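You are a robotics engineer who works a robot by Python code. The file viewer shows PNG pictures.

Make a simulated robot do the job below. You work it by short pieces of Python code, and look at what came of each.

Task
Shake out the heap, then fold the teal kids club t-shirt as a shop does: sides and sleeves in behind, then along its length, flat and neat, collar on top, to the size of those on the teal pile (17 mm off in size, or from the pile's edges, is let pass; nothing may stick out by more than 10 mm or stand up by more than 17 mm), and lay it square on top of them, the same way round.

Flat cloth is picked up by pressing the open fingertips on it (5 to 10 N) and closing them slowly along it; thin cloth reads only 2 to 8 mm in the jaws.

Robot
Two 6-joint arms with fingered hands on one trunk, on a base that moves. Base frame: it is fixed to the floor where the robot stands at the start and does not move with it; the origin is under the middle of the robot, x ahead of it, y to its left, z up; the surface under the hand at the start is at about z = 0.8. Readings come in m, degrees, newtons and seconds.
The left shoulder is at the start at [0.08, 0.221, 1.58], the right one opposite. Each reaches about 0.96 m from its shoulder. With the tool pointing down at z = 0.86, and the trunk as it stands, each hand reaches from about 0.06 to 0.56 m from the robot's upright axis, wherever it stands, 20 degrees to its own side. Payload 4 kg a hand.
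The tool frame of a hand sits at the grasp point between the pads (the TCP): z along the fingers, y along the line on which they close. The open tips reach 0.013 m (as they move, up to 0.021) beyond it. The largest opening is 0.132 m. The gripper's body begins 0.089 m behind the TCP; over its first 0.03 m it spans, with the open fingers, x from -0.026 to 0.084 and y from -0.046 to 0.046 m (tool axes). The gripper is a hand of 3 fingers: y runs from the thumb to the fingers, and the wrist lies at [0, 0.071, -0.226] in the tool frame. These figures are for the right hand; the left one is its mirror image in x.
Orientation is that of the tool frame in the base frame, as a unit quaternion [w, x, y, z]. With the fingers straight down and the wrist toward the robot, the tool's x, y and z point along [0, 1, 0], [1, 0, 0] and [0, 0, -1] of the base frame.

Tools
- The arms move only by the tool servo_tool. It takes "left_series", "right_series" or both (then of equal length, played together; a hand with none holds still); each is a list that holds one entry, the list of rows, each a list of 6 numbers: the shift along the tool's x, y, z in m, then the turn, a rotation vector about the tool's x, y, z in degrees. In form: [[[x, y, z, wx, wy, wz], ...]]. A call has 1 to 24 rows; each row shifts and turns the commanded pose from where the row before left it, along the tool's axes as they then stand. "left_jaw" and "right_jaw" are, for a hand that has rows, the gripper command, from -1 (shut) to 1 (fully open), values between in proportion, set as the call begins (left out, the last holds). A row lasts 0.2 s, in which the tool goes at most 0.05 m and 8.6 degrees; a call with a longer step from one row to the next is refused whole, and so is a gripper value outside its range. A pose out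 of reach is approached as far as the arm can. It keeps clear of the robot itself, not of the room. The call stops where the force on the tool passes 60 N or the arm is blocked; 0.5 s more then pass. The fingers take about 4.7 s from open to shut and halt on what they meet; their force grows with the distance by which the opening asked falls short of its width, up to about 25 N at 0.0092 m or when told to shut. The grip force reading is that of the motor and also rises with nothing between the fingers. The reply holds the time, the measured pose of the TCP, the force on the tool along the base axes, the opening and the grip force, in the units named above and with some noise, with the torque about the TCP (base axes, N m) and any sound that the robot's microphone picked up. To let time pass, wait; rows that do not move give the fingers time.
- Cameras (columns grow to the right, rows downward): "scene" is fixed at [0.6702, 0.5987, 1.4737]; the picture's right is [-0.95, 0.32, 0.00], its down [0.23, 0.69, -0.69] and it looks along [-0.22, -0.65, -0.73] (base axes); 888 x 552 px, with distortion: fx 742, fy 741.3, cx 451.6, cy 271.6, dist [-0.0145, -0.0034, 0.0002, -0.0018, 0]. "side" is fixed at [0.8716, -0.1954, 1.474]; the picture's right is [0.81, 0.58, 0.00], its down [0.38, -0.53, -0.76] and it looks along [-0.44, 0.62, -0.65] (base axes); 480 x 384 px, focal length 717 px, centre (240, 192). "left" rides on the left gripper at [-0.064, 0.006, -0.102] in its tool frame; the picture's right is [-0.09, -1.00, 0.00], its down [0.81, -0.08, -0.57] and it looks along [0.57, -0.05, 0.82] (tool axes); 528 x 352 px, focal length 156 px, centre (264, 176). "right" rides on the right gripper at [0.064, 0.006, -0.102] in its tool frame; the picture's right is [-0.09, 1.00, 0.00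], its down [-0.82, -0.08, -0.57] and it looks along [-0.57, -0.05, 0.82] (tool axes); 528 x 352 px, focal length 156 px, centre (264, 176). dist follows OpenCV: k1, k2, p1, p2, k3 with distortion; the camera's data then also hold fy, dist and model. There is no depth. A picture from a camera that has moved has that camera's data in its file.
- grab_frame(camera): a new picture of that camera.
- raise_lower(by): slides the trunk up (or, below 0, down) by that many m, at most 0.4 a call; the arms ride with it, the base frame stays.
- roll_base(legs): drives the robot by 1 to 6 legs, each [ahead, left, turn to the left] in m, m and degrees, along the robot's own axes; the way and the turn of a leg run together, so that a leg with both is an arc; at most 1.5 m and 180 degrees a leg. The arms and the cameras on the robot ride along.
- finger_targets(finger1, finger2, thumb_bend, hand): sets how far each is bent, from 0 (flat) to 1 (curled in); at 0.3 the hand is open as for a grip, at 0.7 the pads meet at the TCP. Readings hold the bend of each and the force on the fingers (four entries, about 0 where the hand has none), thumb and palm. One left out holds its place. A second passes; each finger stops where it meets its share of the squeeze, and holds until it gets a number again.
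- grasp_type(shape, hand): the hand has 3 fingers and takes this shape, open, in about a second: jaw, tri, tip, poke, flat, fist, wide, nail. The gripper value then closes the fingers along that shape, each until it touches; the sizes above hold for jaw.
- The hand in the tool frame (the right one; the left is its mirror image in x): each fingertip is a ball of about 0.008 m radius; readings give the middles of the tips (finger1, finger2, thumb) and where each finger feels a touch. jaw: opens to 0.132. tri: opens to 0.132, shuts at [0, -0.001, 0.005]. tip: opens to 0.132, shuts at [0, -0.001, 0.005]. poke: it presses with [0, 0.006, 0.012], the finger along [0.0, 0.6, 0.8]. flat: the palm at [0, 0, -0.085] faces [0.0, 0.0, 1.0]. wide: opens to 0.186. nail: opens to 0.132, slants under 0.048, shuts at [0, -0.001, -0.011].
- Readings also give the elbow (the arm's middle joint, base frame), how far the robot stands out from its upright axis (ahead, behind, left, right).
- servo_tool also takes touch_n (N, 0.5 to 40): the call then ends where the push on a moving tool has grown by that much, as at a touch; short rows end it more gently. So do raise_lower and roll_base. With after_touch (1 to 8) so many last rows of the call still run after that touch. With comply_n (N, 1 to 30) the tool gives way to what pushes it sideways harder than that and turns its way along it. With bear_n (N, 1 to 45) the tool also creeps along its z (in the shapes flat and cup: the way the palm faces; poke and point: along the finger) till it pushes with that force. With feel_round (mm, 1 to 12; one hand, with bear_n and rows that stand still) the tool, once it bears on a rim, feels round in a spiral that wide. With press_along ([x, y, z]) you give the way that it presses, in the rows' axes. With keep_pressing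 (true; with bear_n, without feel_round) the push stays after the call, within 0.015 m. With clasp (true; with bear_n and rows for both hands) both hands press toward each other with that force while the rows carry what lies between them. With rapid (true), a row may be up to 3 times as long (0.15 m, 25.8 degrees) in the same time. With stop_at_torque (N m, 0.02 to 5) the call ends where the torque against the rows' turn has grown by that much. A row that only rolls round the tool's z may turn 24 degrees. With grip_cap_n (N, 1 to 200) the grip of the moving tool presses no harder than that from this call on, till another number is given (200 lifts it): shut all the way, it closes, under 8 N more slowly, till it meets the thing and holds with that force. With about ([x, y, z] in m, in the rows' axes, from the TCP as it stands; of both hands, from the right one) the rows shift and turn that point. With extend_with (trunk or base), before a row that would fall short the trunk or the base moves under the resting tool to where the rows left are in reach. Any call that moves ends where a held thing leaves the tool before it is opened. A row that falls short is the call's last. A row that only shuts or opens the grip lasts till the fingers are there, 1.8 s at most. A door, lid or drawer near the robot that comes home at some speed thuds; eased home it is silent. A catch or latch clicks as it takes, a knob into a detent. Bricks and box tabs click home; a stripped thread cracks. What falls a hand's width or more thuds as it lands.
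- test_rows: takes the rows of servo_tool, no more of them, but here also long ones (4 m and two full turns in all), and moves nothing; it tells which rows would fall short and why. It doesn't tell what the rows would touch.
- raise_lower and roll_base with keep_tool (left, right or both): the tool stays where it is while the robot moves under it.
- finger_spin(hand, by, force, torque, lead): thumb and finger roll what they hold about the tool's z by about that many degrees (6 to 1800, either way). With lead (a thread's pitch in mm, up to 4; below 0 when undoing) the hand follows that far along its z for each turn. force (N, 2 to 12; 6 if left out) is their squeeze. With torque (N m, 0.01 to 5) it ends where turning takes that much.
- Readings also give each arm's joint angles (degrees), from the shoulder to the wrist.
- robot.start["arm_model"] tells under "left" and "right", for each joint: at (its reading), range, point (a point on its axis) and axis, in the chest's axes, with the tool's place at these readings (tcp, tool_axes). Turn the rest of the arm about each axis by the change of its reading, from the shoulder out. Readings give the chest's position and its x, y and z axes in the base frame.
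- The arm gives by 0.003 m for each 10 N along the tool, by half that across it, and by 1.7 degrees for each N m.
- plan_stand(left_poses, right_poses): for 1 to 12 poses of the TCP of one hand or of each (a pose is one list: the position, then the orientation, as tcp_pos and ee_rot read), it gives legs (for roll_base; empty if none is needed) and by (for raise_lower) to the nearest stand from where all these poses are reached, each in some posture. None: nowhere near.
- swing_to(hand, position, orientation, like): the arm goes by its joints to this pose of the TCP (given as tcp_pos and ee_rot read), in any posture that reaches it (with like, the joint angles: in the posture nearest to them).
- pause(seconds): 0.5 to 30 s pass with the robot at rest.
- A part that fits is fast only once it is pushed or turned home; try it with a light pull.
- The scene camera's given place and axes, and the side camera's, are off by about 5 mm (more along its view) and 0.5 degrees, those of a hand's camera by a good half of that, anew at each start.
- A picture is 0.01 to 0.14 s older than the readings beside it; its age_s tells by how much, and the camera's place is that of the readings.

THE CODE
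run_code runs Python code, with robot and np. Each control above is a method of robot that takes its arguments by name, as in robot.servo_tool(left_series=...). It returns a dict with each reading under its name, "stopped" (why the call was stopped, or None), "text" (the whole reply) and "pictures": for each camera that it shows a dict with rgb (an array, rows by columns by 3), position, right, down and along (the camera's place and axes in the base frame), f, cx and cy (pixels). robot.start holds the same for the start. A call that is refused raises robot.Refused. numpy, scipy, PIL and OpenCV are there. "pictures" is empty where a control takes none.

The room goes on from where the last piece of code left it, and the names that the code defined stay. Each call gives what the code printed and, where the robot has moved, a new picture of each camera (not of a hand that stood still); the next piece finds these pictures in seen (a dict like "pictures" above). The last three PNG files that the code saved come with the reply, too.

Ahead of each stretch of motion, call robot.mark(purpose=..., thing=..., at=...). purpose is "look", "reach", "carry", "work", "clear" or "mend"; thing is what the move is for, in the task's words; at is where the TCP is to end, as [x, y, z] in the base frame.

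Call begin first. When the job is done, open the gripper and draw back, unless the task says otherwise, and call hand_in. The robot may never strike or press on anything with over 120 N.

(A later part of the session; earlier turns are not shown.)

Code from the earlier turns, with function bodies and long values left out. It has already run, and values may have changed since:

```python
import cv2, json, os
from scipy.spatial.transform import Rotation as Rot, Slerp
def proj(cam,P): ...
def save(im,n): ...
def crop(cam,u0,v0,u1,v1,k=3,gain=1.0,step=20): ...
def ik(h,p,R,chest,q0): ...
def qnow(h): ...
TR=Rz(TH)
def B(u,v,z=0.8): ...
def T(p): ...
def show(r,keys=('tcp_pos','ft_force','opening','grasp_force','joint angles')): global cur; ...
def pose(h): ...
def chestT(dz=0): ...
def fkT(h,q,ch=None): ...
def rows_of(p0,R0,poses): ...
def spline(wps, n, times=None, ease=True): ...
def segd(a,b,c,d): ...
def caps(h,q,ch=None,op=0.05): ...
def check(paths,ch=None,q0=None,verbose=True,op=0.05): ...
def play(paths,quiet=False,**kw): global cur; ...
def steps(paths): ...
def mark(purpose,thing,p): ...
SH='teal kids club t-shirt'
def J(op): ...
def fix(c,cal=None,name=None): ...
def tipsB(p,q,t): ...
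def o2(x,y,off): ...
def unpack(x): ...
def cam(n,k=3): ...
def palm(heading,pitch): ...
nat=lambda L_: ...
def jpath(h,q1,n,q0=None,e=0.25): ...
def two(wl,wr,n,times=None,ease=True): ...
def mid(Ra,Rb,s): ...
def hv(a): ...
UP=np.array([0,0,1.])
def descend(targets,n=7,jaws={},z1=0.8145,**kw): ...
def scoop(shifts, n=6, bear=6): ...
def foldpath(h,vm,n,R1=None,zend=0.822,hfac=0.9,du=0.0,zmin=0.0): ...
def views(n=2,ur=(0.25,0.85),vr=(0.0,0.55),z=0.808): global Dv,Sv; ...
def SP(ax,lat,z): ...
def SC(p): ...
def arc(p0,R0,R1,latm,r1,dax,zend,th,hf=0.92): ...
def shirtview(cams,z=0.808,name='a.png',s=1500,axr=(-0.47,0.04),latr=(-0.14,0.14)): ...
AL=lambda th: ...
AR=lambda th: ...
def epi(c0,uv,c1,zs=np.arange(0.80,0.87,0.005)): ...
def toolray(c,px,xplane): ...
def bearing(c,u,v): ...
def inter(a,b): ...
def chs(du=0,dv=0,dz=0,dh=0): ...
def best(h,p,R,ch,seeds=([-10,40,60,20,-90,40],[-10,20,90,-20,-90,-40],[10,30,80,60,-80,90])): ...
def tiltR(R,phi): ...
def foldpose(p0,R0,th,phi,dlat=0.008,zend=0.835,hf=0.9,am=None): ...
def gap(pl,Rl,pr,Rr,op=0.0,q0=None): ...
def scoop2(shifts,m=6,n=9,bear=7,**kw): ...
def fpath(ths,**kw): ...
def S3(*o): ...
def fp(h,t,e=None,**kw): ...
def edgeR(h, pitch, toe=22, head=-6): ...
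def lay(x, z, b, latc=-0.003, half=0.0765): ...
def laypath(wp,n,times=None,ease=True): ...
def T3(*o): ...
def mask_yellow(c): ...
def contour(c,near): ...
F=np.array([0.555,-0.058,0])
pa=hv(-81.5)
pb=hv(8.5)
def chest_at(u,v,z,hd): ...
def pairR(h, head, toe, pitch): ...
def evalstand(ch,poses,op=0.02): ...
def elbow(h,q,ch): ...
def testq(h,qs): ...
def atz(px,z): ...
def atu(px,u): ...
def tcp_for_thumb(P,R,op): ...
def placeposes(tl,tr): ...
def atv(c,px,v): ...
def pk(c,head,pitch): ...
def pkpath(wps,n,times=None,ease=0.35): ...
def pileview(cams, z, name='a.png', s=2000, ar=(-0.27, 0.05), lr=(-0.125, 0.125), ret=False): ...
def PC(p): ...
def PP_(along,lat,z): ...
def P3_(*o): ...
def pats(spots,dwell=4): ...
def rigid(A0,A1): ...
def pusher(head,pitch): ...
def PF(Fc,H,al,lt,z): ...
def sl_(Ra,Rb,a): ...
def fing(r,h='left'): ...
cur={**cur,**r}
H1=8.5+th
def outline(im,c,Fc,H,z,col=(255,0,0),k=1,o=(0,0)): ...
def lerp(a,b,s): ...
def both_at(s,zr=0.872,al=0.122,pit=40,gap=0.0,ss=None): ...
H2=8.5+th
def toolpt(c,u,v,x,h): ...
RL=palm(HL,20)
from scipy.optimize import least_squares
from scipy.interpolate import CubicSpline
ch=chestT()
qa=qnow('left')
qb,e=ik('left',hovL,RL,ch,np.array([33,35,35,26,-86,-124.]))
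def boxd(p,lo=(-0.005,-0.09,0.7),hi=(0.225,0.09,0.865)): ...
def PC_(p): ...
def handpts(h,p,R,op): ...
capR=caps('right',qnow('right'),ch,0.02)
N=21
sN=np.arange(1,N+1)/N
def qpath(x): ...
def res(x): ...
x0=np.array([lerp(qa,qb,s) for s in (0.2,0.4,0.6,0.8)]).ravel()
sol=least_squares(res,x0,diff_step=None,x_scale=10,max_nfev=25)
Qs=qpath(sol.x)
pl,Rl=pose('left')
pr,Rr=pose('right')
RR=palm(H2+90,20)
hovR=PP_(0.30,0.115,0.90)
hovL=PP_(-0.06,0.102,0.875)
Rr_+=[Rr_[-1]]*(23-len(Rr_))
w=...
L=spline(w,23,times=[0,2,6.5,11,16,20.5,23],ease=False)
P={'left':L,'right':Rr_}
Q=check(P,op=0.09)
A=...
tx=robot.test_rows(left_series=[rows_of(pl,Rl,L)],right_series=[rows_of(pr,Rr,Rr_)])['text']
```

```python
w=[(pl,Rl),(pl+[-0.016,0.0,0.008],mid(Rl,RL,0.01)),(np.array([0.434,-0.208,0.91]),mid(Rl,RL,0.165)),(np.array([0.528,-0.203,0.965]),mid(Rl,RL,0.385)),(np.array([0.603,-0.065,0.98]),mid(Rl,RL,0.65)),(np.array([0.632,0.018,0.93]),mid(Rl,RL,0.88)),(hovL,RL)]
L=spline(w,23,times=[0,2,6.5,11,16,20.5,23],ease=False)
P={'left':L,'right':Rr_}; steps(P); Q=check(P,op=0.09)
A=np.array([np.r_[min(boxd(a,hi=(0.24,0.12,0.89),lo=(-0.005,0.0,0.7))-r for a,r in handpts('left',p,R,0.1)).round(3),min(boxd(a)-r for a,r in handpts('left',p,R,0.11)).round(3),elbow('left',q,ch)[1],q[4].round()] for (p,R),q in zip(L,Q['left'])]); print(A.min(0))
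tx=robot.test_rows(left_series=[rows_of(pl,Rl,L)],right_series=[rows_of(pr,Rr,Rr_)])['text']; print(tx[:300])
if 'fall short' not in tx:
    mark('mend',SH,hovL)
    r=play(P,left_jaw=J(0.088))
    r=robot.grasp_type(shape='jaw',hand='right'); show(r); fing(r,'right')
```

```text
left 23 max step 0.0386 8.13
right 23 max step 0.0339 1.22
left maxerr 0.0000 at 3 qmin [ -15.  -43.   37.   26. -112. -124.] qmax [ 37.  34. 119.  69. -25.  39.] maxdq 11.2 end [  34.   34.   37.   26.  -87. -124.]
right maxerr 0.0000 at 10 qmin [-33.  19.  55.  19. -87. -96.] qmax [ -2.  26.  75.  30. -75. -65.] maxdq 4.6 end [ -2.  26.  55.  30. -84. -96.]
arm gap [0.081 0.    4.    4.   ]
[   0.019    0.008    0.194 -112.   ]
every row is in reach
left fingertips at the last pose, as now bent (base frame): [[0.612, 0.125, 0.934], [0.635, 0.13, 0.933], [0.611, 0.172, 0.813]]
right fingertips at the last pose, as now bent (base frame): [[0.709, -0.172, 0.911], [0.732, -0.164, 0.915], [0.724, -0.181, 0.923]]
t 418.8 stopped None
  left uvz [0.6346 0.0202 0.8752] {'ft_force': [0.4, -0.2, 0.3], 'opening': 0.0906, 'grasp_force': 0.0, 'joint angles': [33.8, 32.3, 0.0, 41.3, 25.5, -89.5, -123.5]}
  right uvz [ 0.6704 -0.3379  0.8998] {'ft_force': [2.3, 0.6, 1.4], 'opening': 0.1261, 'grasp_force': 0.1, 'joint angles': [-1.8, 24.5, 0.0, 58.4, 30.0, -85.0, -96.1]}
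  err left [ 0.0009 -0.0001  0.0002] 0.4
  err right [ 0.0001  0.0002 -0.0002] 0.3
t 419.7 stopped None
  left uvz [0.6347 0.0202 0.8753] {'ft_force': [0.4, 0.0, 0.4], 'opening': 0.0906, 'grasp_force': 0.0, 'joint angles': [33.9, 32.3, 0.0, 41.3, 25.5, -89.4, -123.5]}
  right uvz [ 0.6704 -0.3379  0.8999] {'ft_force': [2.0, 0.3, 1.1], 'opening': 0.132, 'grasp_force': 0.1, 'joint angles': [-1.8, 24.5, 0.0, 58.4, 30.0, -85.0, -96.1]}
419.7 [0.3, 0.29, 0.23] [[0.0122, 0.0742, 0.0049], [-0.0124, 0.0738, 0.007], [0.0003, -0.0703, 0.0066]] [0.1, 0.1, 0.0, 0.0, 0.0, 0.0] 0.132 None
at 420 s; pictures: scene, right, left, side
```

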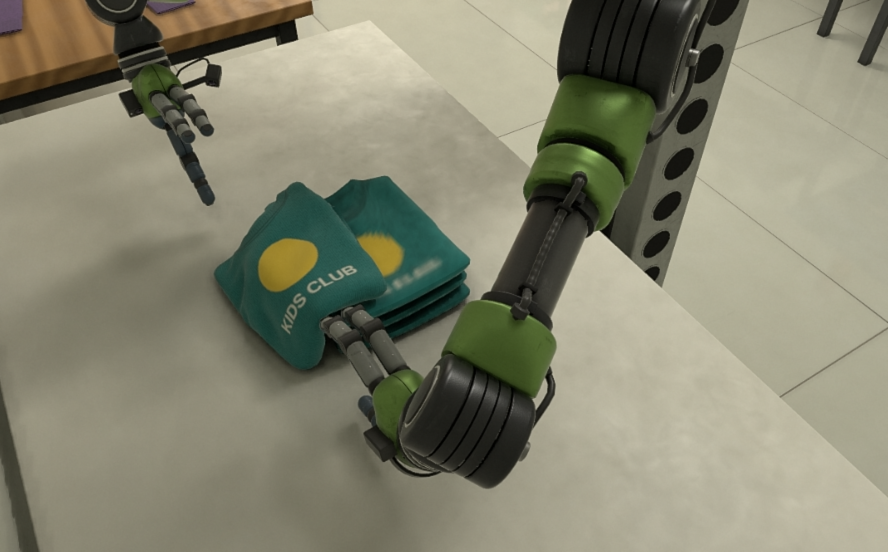

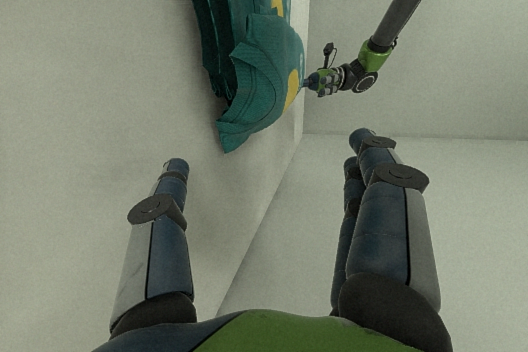

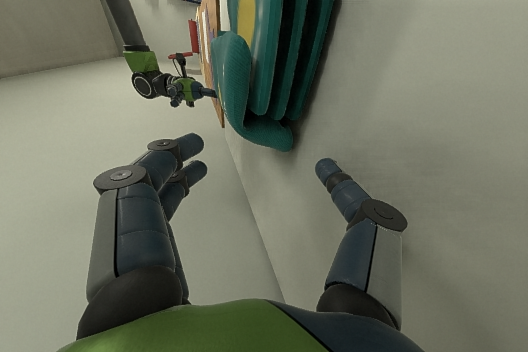

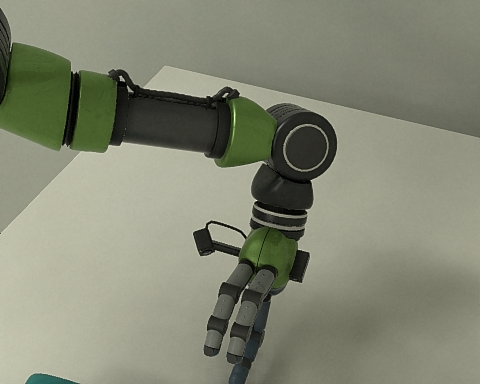

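```python
def endview(c,al,lr=(-0.03,0.19),zr=(0.785,0.915),s=5000,gain=2.2):
    W=int((lr[1]-lr[0])*s); Hh=int((zr[1]-zr[0])*s)
    LT,ZZ=np.meshgrid(lr[0]+np.arange(W)/s,zr[1]-np.arange(Hh)/s)
    Pt=F+al*pa+LT[...,None]*pb+ZZ[...,None]*UP
    uv=proj(c,Pt@TR.T).astype(np.float32)
    im=cv2.remap(c['rgb'],uv[...,0],uv[...,1],cv2.INTER_CUBIC); im=np.clip(255*(im/255.*gain)**0.8,0,255).astype(np.uint8); ov=im.copy()
    for l in np.arange(np.ceil(lr[0]/.02)*.02,lr[1],.02):
        x=int((l-lr[0])*s); cv2.line(ov,(x,0),(x,Hh),(255,255,255),1)
    for z in np.arange(np.ceil(zr[0]/.02)*.02,zr[1],.02):
        y=int((zr[1]-z)*s); cv2.line(ov,(0,y),(W,y),(255,255,255),1)
    im=cv2.addWeighted(im,.75,ov,.25,0)
    for l in np.arange(np.ceil(lr[0]/.02)*.02,lr[1],.02): cv2.putText(im,'%.2f'%l,(int((l-lr[0])*s)+2,12),0,.45,(255,0,0),1)
    for z in np.arange(np.ceil(zr[0]/.02)*.02,zr[1],.02): cv2.putText(im,'%.2f'%z,(2,int((zr[1]-z)*s)-2),0,.45,(255,0,0),1)
    return im
print(B(*PP_(0.1,0.1,0.8)),PP_(0.1,0.1,0.8)@TR.T)
S=cam('scene',5); Lc=cam('left',6); Rc=cam('right',6)
print(PC(T(Lc['position'])),PC(T(Rc['position'])))
save(endview(Lc,0.022),'a.png'); save(endview(Rc,0.215),'b.png'); save(crop(S,200,160,490,390,4,1.9),'c.png')
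```

```text
[ 0.65716293 -0.0006572   0.8       ] [ 0.65716293 -0.0006572   0.8       ]
[-0.1549  0.0422  0.9132] [0.3913 0.0555 0.9431]
at 420 s; pictures: a.png, b.png, c.png
```

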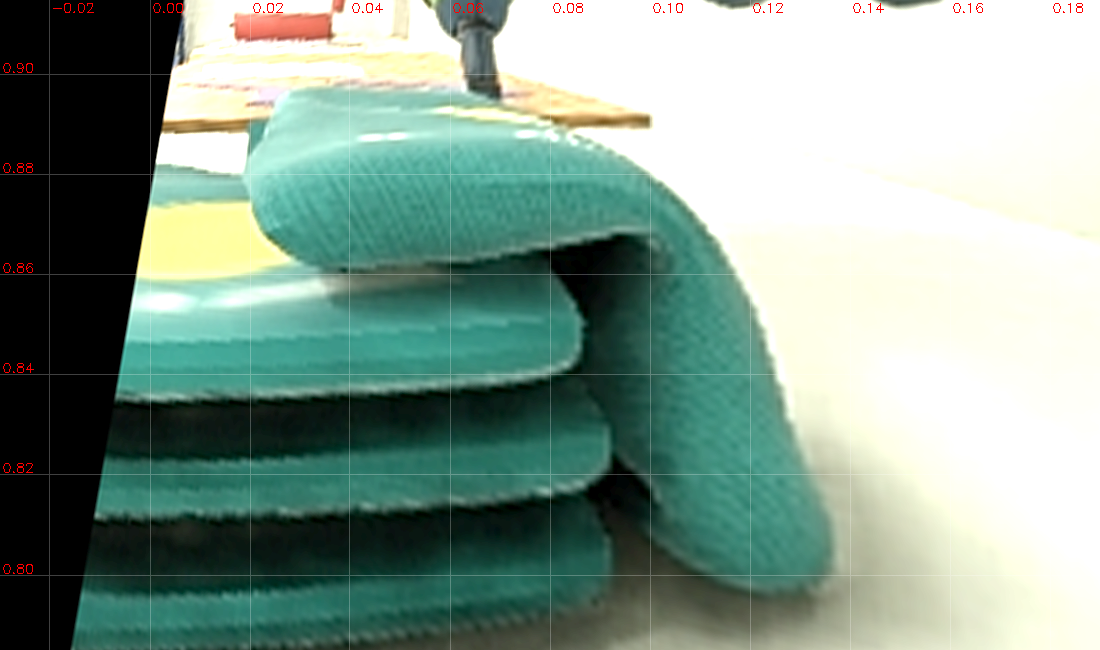

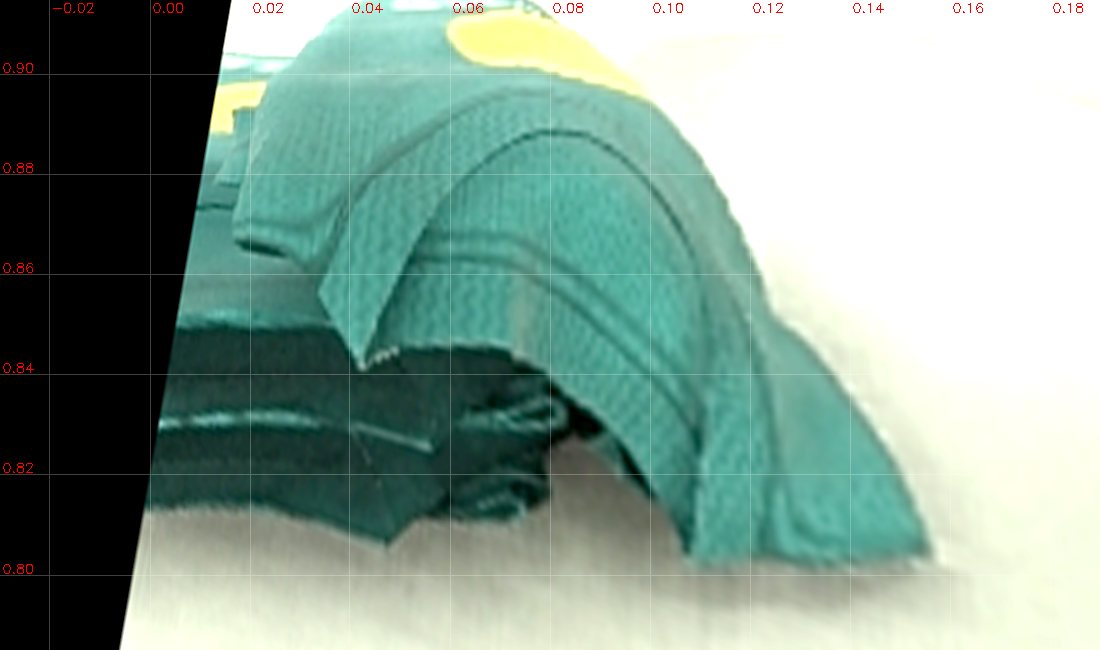

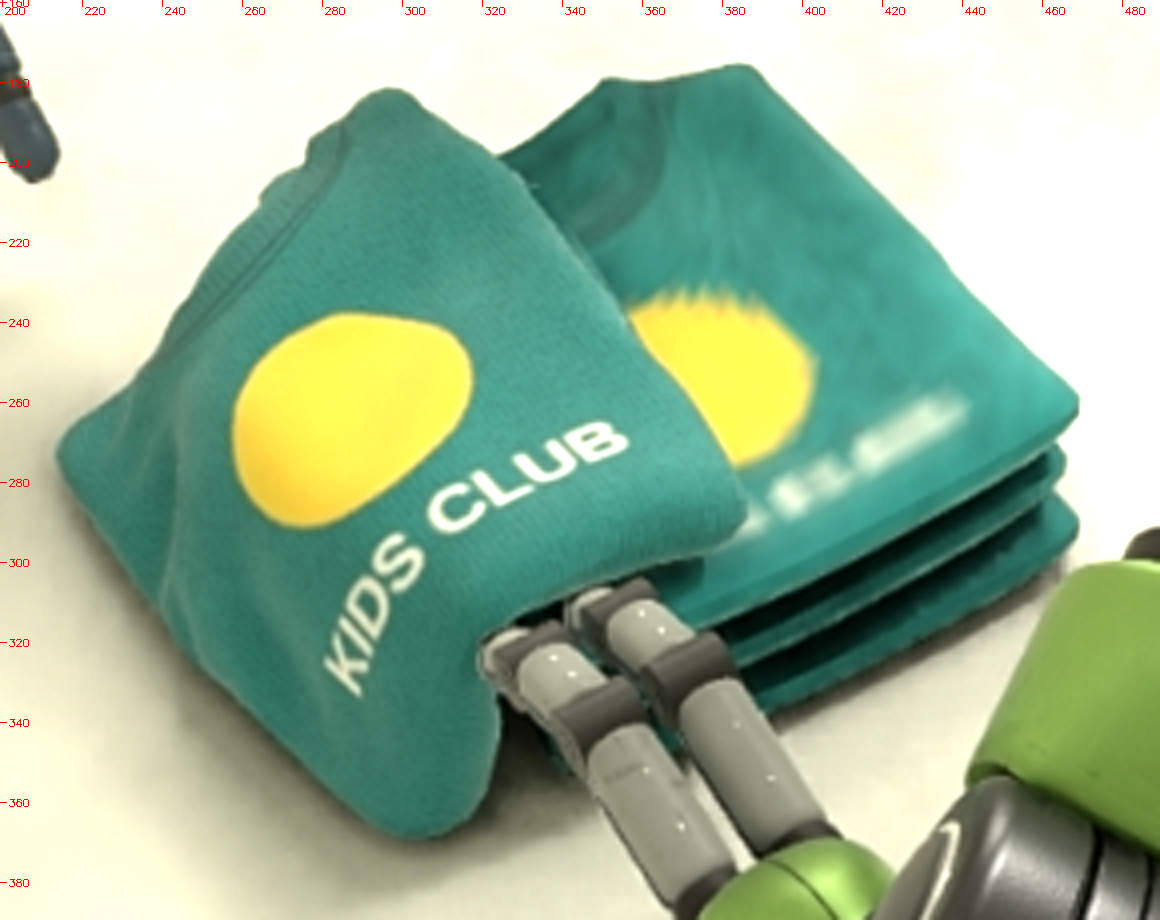

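```python
Rt=pusher(lerp(H1,8.5,0.4)+3.5,40); pt=np.array([0.4386,-0.1734,0.8326])
print('finger touch on near side',PC(pt+Rt@np.array([-0.0168,0.0659,0.0091])),'tip centre',PC(pt+Rt@np.array([-0.0124,0.064,0.005])),'thumb centre',PC(pt+Rt@np.array([0,-0.065,0.004])))
print('left knuckle',toolpt(Lc,384,214,-0.012,'left'),'thumb tip',toolpt(Lc,326,168,0,'left'), cur['left_fingertips'])
# check of the left camera against the pile, from the scene camera
print('far fold corner of pile top',P3_((S,341,326),(Lc,258,112)))
print('bulb bottom',P3_((S,304,368),(Lc,289,150)),'near fold corner',P3_((S,386,289),(Lc,222,33)))
save(crop(Lc,200,0,340,170,6,2.2,10),'a.png')
def by_thumb(al,lt,z,R,op): return (PP_(al,lt,z)-R@np.array([0,-op/2-0.009,0.004]),R)
RL=palm(H2-93,20)
tp=[(-0.03,0.1015,0.843),(-0.005,0.100,0.845),(0.012,0.099,0.846),(0.024,0.099,0.847),(0.034,0.0995,0.848),(0.042,0.100,0.850),(0.046,0.1005,0.852)]
pl,Rl=pose('left'); print('thumb now',PC(pl+Rl@np.array(cur['left_fingertips'][2])))
L=spline([(pl,Rl),by_thumb(*tp[0],RL,0.056)],4,ease=False)+[by_thumb(*a,RL,0.056) for a in tp[1:]]
P={'left':L}; steps(P); check(P); print(robot.test_rows(left_series=[rows_of(pl,Rl,L)])['text'][:200])
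```

```text
finger touch on near side [ 0.0539 -0.0899  0.8396] tip centre [ 0.056  -0.0958  0.8389] thumb centre [ 0.1853 -0.1     0.83  ]
left knuckle [-0.012  -0.0566 -0.0542] thumb tip [ 0.     -0.0532  0.0038] [[-0.0116, 0.0526, 0.0044], [0.0121, 0.052, 0.0057], [0.0003, -0.0523, 0.0052]]
far fold corner of pile top (array([0.0096, 0.0819, 0.854 ]), [1.5, 1.6])
bulb bottom (array([0.017 , 0.1313, 0.8039]), [0.9, 0.7]) near fold corner (array([-0.0011,  0.0269,  0.8894]), [3.1, 6.2])
thumb now [-0.073   0.1032  0.8244]
left 10 max step 0.0251 0.69
left maxerr 0.0000 at 9 qmin [  22.   23.   40.   26.  -93. -123.] qmax [  33.   33.   58.   28.  -89. -112.] maxdq 5.4 end [  22.   23.   58.   28.  -93. -112.]
arm gap [0.18 9.   5.   5.  ]
every row is in reach
left fingertips at the last pose, as now bent (base frame): [[0.638, 0.018, 0.935], [0.662, 0.022, 0.935], [0.642, 0.056, 0.836]]
at 420 s; pictures: scene, side, a.png
```

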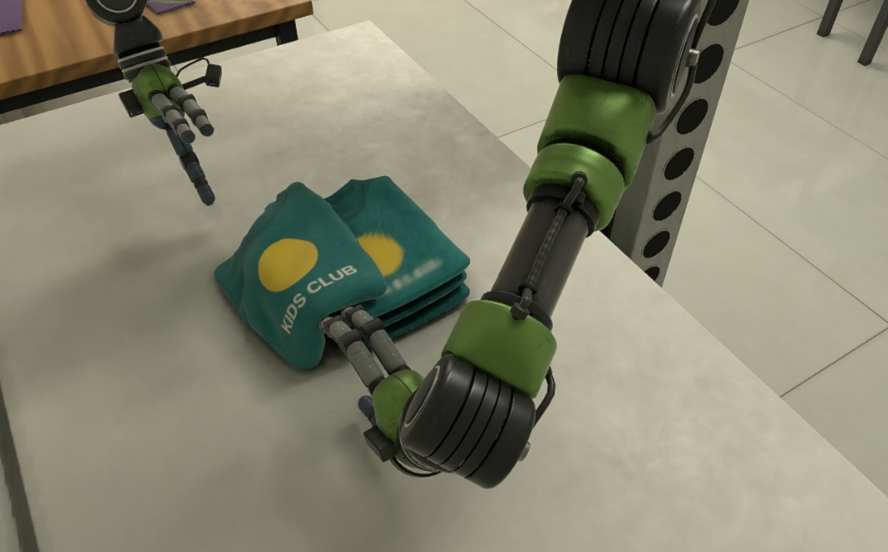

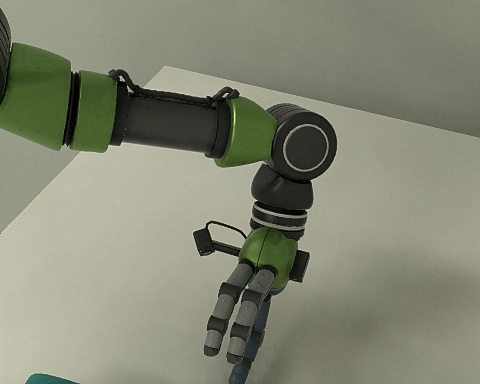

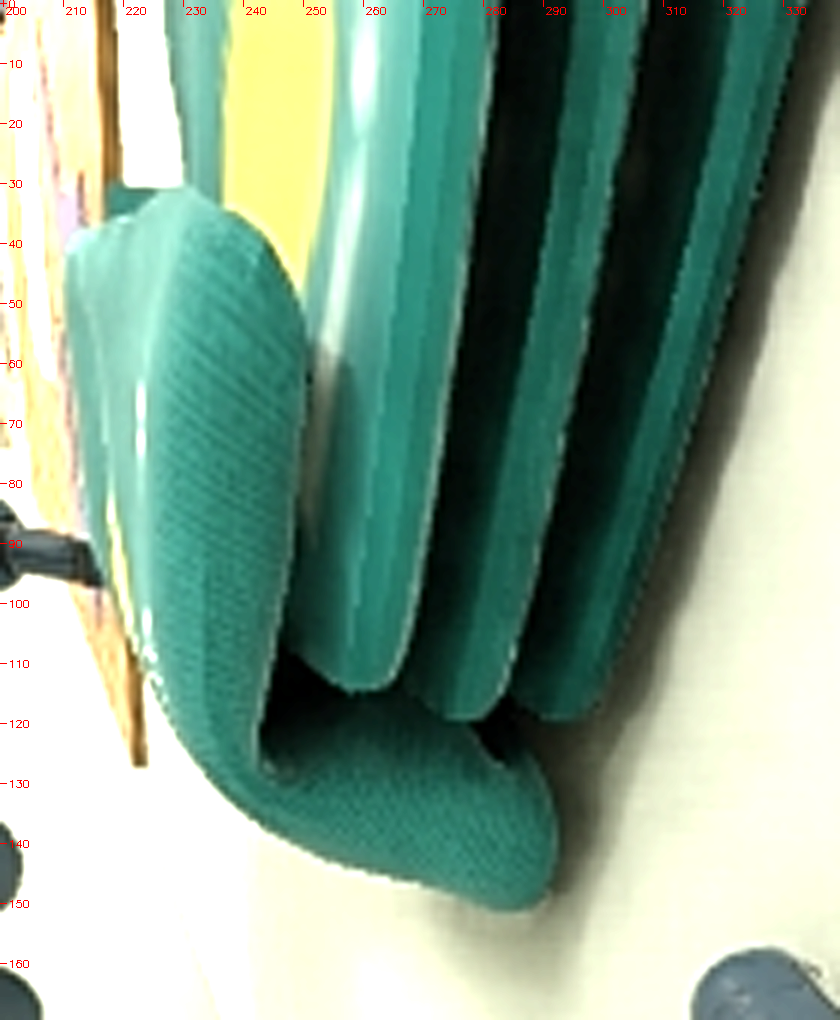

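```python
L=spline([(pl,Rl),by_thumb(*tp[0],RL,0.056)],5,ease=False)+[by_thumb(*a,RL,0.056) for a in tp[1:]]
mark('mend',SH,L[-1][0])
r=play({'left':L},left_jaw=J(0.056)); fing(r); print(r.get('left_touch'))
pl,Rl=pose('left'); print([PC(pl+Rl@np.array(a)) for a in cur['left_fingertips']])
S=cam('scene',3); Lc=cam('left',4); Rc=cam('right',3)
save(endview(Lc,0.03),'a.png'); save(crop(Lc,120,0,420,260,4,2.2,20),'b.png'); save(crop(S,200,160,490,390,4,1.9),'c.png')
```

```text
t 422.4 stopped None
  left uvz [ 0.6396 -0.0949  0.8886] {'ft_force': [-0.2, 0.2, 0.4], 'opening': 0.0552, 'grasp_force': 0.2, 'joint angles': [22.2, 21.9, 0.0, 60.5, 28.0, -93.2, -111.8]}
  right uvz [ 0.6705 -0.3382  0.8999] {'ft_force': [2.1, 0.5, 1.1], 'opening': 0.131, 'grasp_force': 0.1, 'joint angles': [-1.8, 24.5, 0.0, 58.4, 30.0, -85.0, -96.1]}
  err left [ 0.0003 -0.0004  0.0005] 0.2
422.4 [0.53, 0.53, 0.54] [[-0.0111, 0.0369, 0.0061], [0.0123, 0.0366, 0.0062], [-0.0007, -0.0367, 0.005]] [0.0, 0.0, 0.0, 0.1, 0.1, 0.0] 0.0552 None
None
[array([0.0732, 0.0884, 0.9212]), array([0.0743, 0.1117, 0.9208]), array([0.0474, 0.1   , 0.8524])]
at 422 s; pictures: scene, left, side, a.png, b.png, c.png
```

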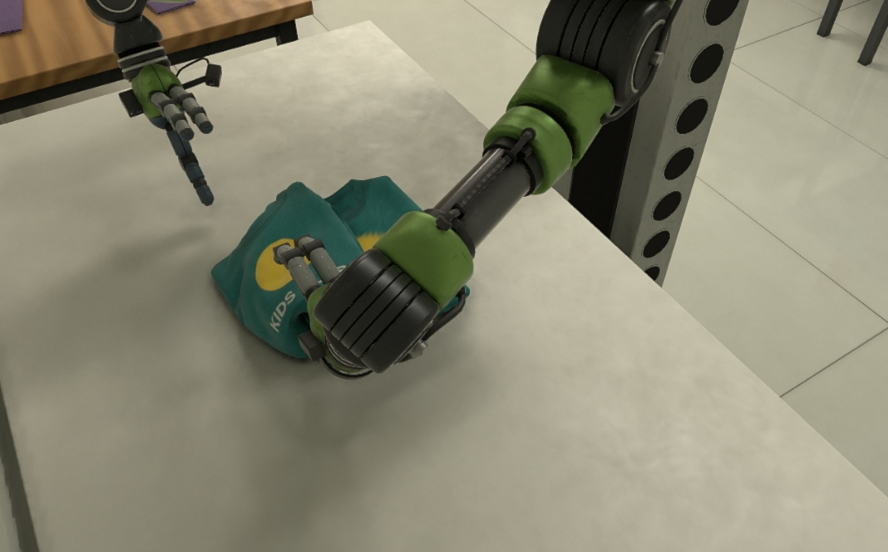

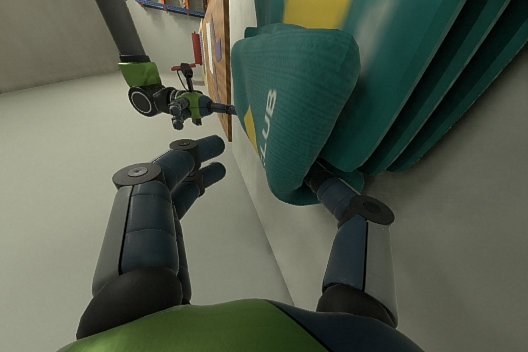

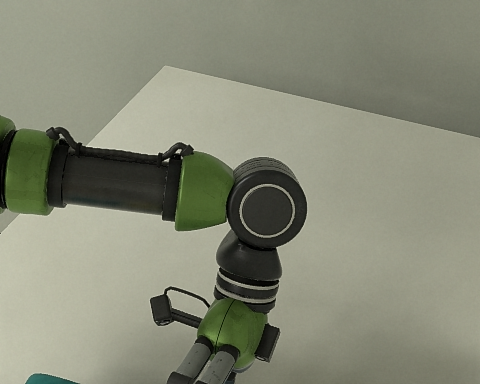

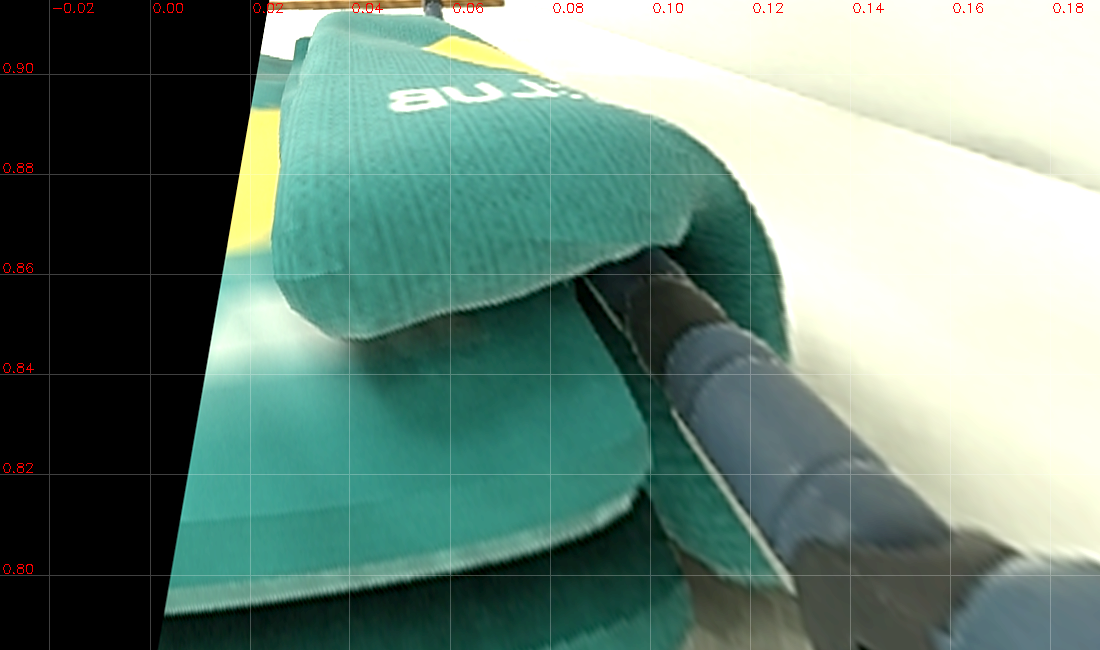

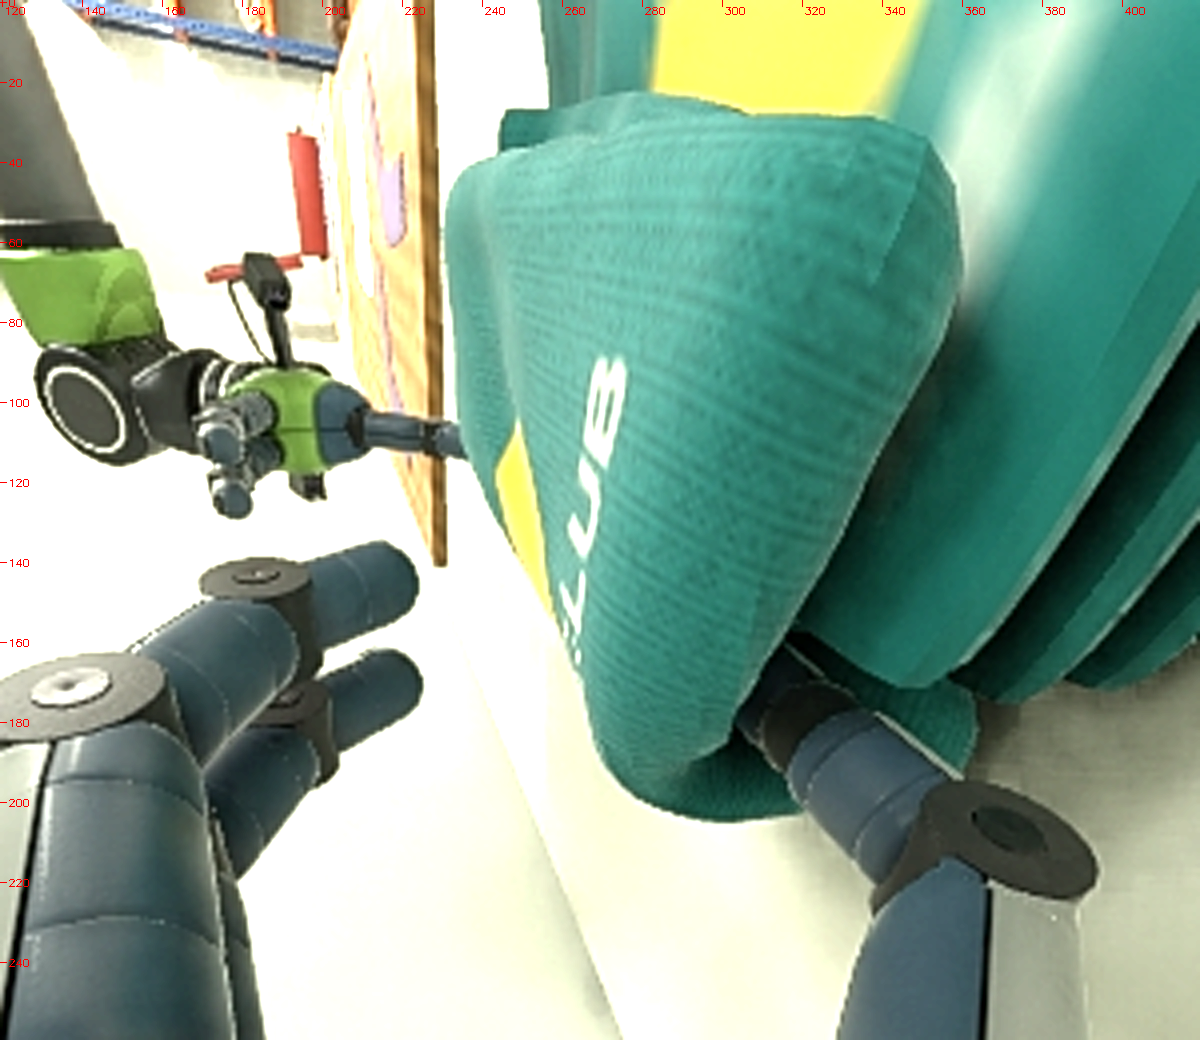

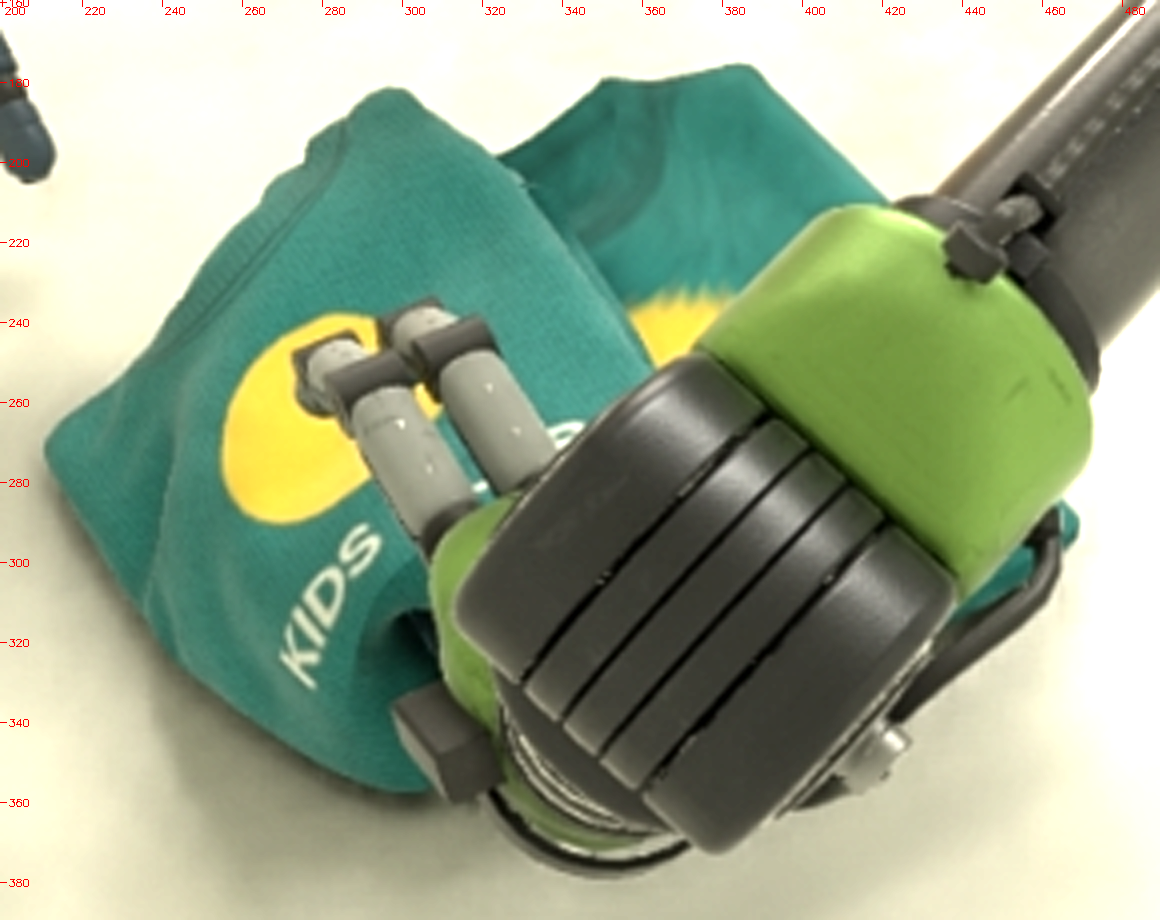

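```python
pl,Rl=pose('left'); e=PP_(0.058,0.101,0.880)
L=[(lerp(pl,e,s),RL) for s in np.linspace(0,1,8)[1:]]+[(e,RL)]*6
mark('mend',SH,e)
r=play({'left':L},left_jaw=-1,grip_cap_n=13); fing(r); print(r.get('left_touch'))
S=cam('scene',3); Lc=cam('left',4); Rc=cam('right',4)
save(endview(Rc,0.215),'a.png'); save(crop(Lc,120,0,420,260,4,2.2,20),'b.png'); save(crop(S,190,160,480,390,4,1.9),'c.png')
```

```text
t 425.5 stopped None
  left uvz [ 0.6404 -0.0973  0.8798] {'ft_force': [0.7, 0.0, 0.7], 'opening': 0.0, 'grasp_force': 13.4, 'joint angles': [22.0, 22.3, 0.0, 58.3, 28.0, -91.6, -112.3]}
  right uvz [ 0.6705 -0.3382  0.8999] {'ft_force': [2.0, 0.5, 1.2], 'opening': 0.131, 'grasp_force': 0.0, 'joint angles': [-1.8, 24.5, 0.0, 58.4, 30.0, -85.0, -96.1]}
  err left [-0.      0.0002 -0.0002] 0.2
425.5 [0.69, 0.7, 0.7] [[-0.012, 0.0086, 0.0055], [0.0124, 0.0058, 0.0072], [-0.0006, -0.0112, 0.0066]] [0.1, 0.1, 0.1, 0.1, 0.1, 0.0] 0.0 None
None
at 426 s; pictures: scene, left, side, a.png, b.png, c.png
```

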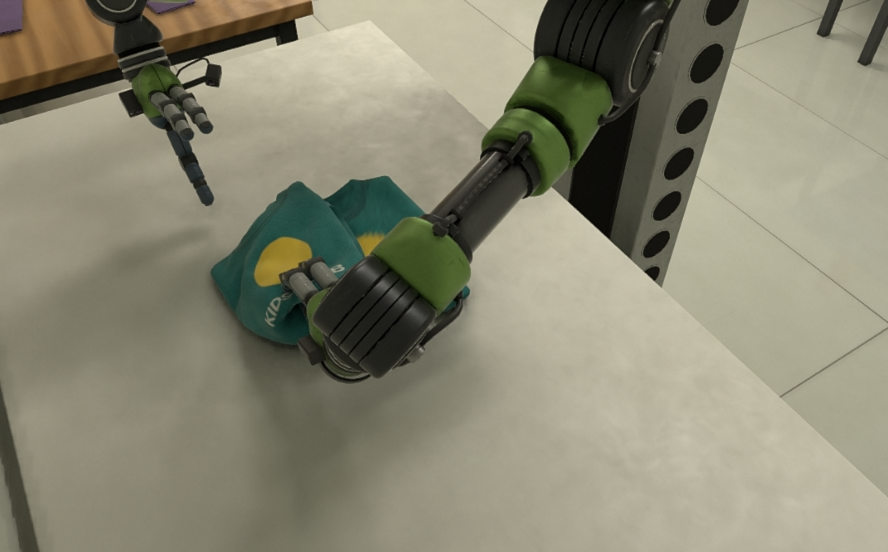

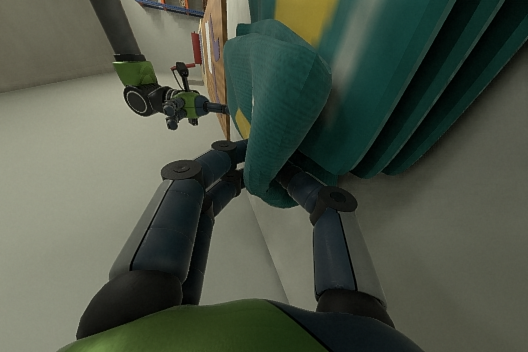

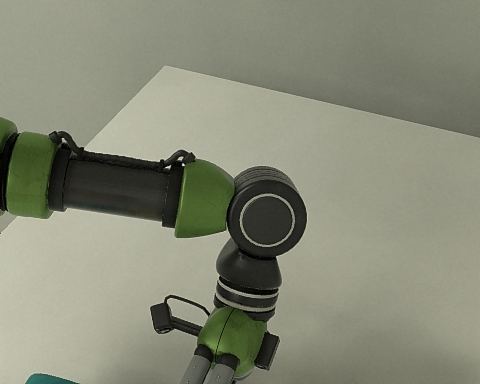

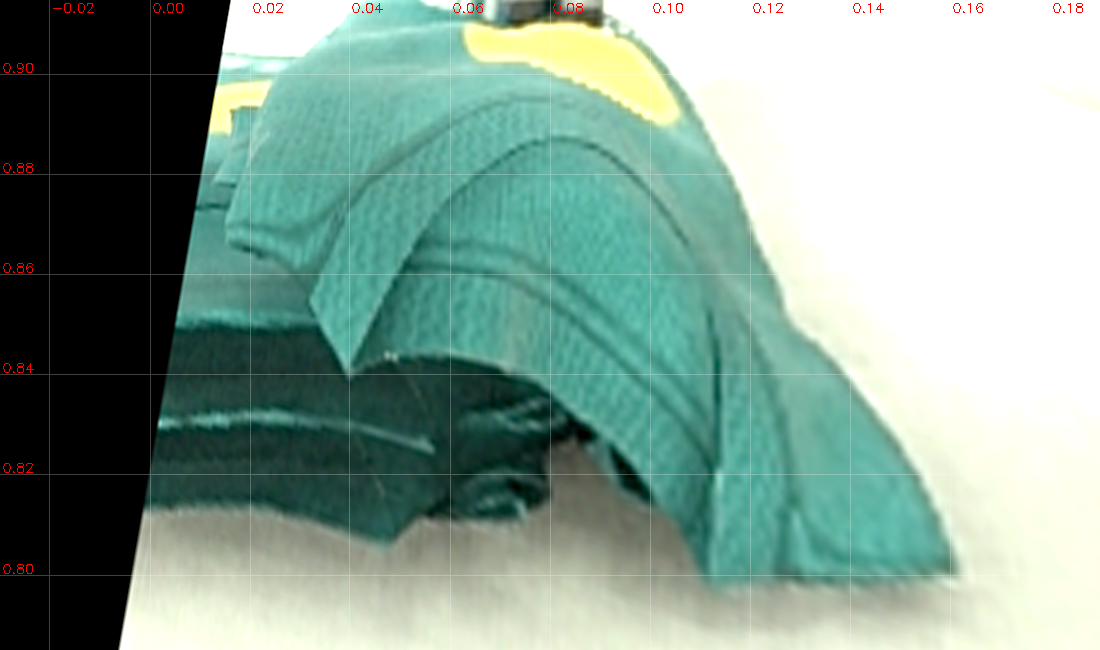

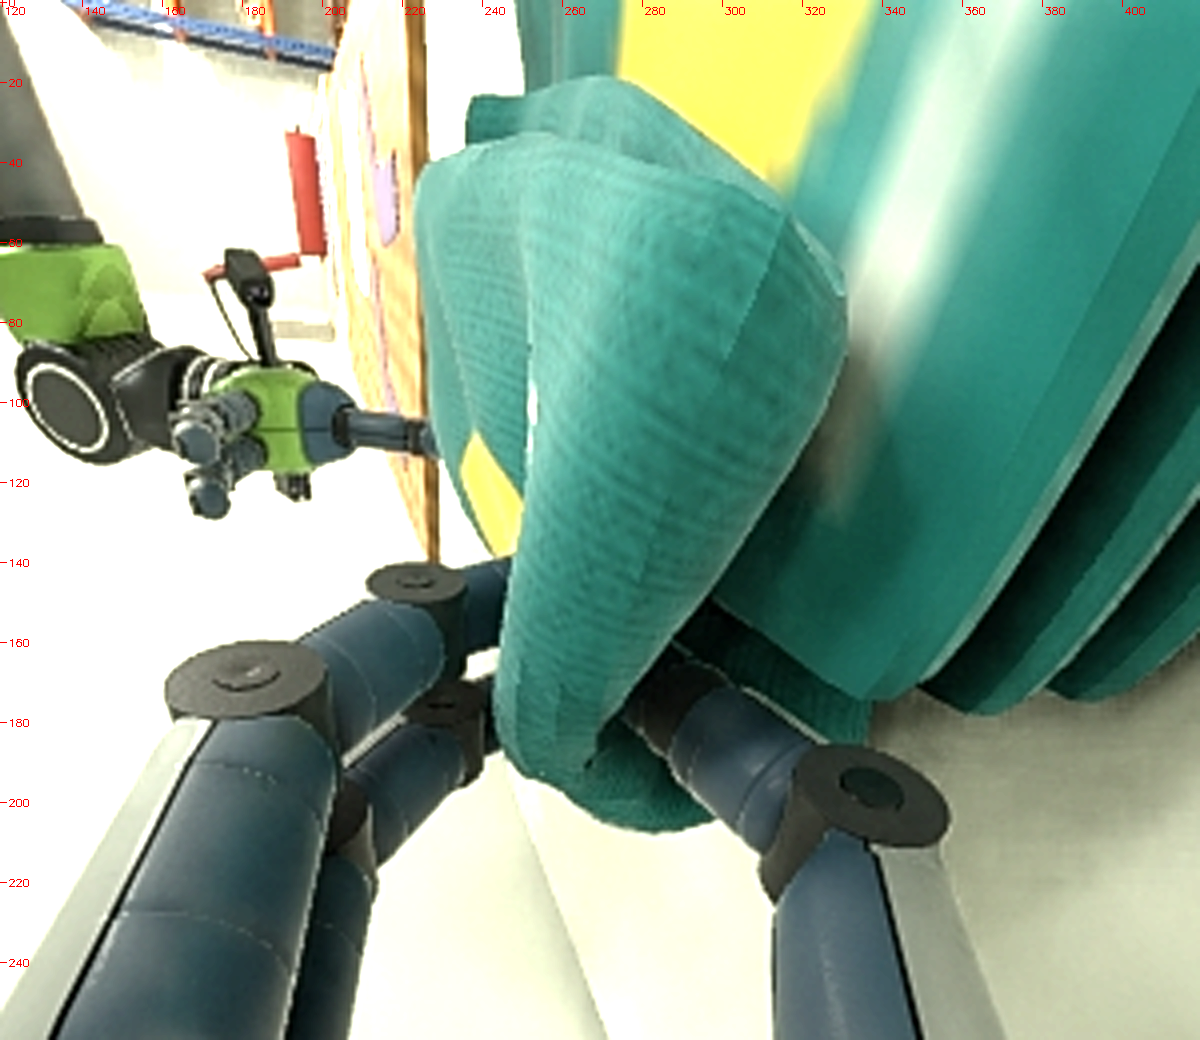

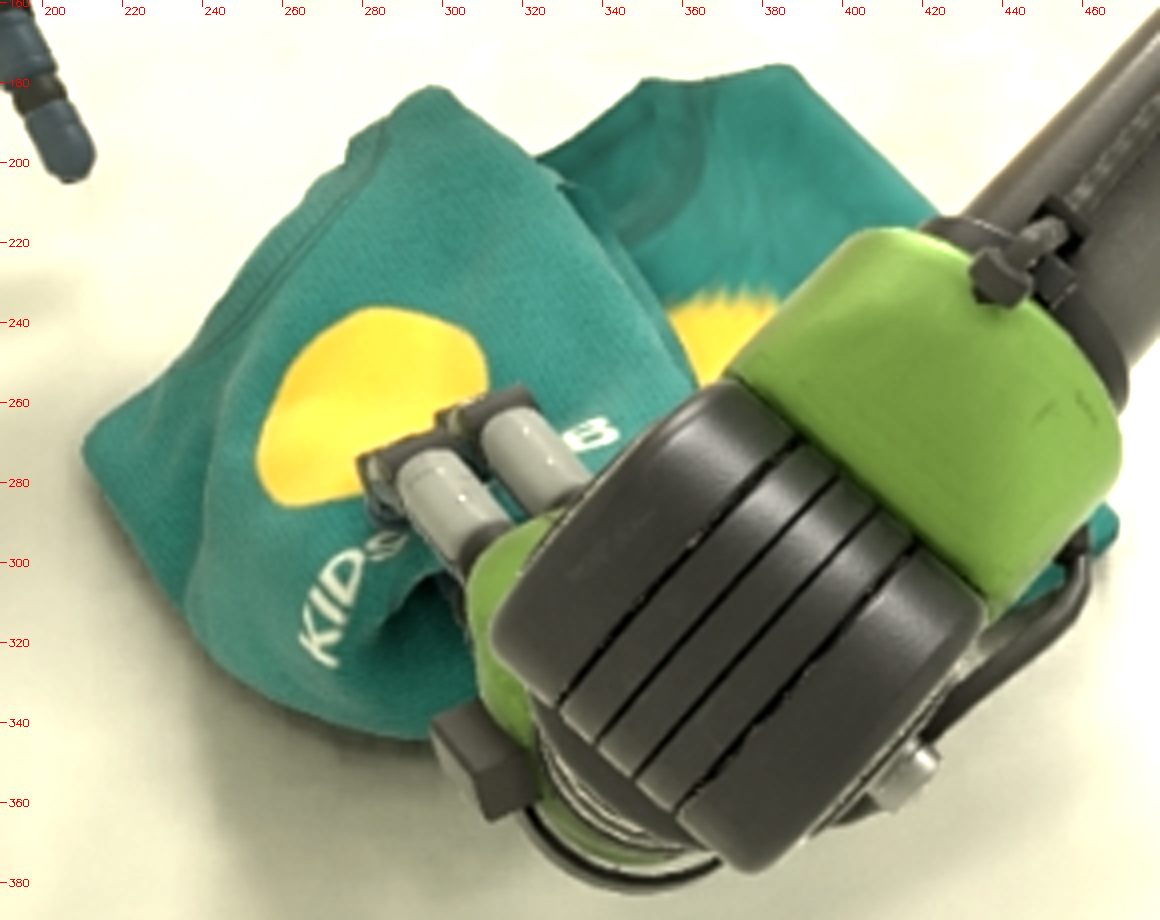

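```python
print('shut knuckle',toolpt(Lc,335,196,-0.012,'left'))
pl,Rl=pose('left'); pr,Rr=pose('right')
RL=palm(H2-92,17); e=PP_(0.118,0.101,0.883)
RR=palm(H2+90,14); hovR=PP_(0.365,0.052,0.866)
L=spline([(pl,Rl),(e,RL)],12); Rr_=spline([(pr,Rr),(PP_(0.35,0.075,0.892),mid(Rr,RR,0.5)),(hovR,RR)],12,times=[0,1,2])
P={'left':L,'right':Rr_}; steps(P); check(P,op=0.07)
tx=robot.test_rows(left_series=[rows_of(pl,Rl,L)],right_series=[rows_of(pr,Rr,Rr_)])['text']; print(tx[:100])
if 'fall short' not in tx:
    mark('mend',SH,e)
    r=play(P,right_jaw=J(0.075)); fing(r); fing(r,'right')
    S=cam('scene',3); Lc=cam('left',4); Rc=cam('right',5)
    save(endview(Rc,0.26),'a.png'); save(crop(Rc,120,40,380,260,4,2.4,20),'b.png'); save(crop(S,160,120,480,370,4,1.9),'c.png')
```

```text
shut knuckle [-0.012  -0.0377 -0.0442]
left 12 max step 0.0067 0.34
right 12 max step 0.0123 0.69
left maxerr 0.0000 at 3 qmin [  16.   21.   56.   28.  -91. -112.] qmax [  22.   23.   59.   32.  -89. -107.] maxdq 1.9 end [  16.   21.   59.   32.  -89. -107.]
right maxerr 0.0000 at 9 qmin [  -1.   18.   58.   30.  -88. -108.] qmax [  8.  25.  62.  35. -85. -97.] maxdq 1.3 end [   8.   18.   58.   35.  -86. -108.]
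arm gap [0.174 0.    5.    5.   ]
every row is in reach
left fingertips at the last pose, as now bent (base frame): [[0.653, -0.029, 0
t 429.3 stopped None
  left uvz [ 0.6445 -0.1574  0.8829] {'ft_force': [0.9, 0.1, 0.6], 'opening': 0.0, 'grasp_force': 12.9, 'joint angles': [16.2, 19.9, 0.0, 60.7, 32.0, -89.4, -107.0]}
  right uvz [ 0.6114 -0.407   0.8657] {'ft_force': [2.6, 0.4, 0.9], 'opening': 0.0754, 'grasp_force': 0.2, 'joint angles': [8.2, 16.9, 0.0, 60.2, 35.3, -86.3, -107.7]}
  err left [ 0.0001  0.0001 -0.0001] 0.3
  err right [-0.0003  0.0001 -0.0003] 0.4
429.3 [0.69, 0.71, 0.7] [[-0.012, 0.0086, 0.0055], [0.0128, 0.0056, 0.0069], [0.0001, -0.0105, 0.0051]] [0.0, 0.1, 0.0, 0.1, 0.1, 0.1] 0.0 None
429.3 [0.47, 0.47, 0.47] [[0.0114, 0.0452, 0.0046], [-0.0118, 0.0453, 0.0054], [0.0003, -0.047, 0.004]] [0.0, 0.1, 0.0, 0.1, 0.0, 0.0] 0.0754 None
at 429 s; pictures: scene, right, left, side, a.png, b.png, c.png
```

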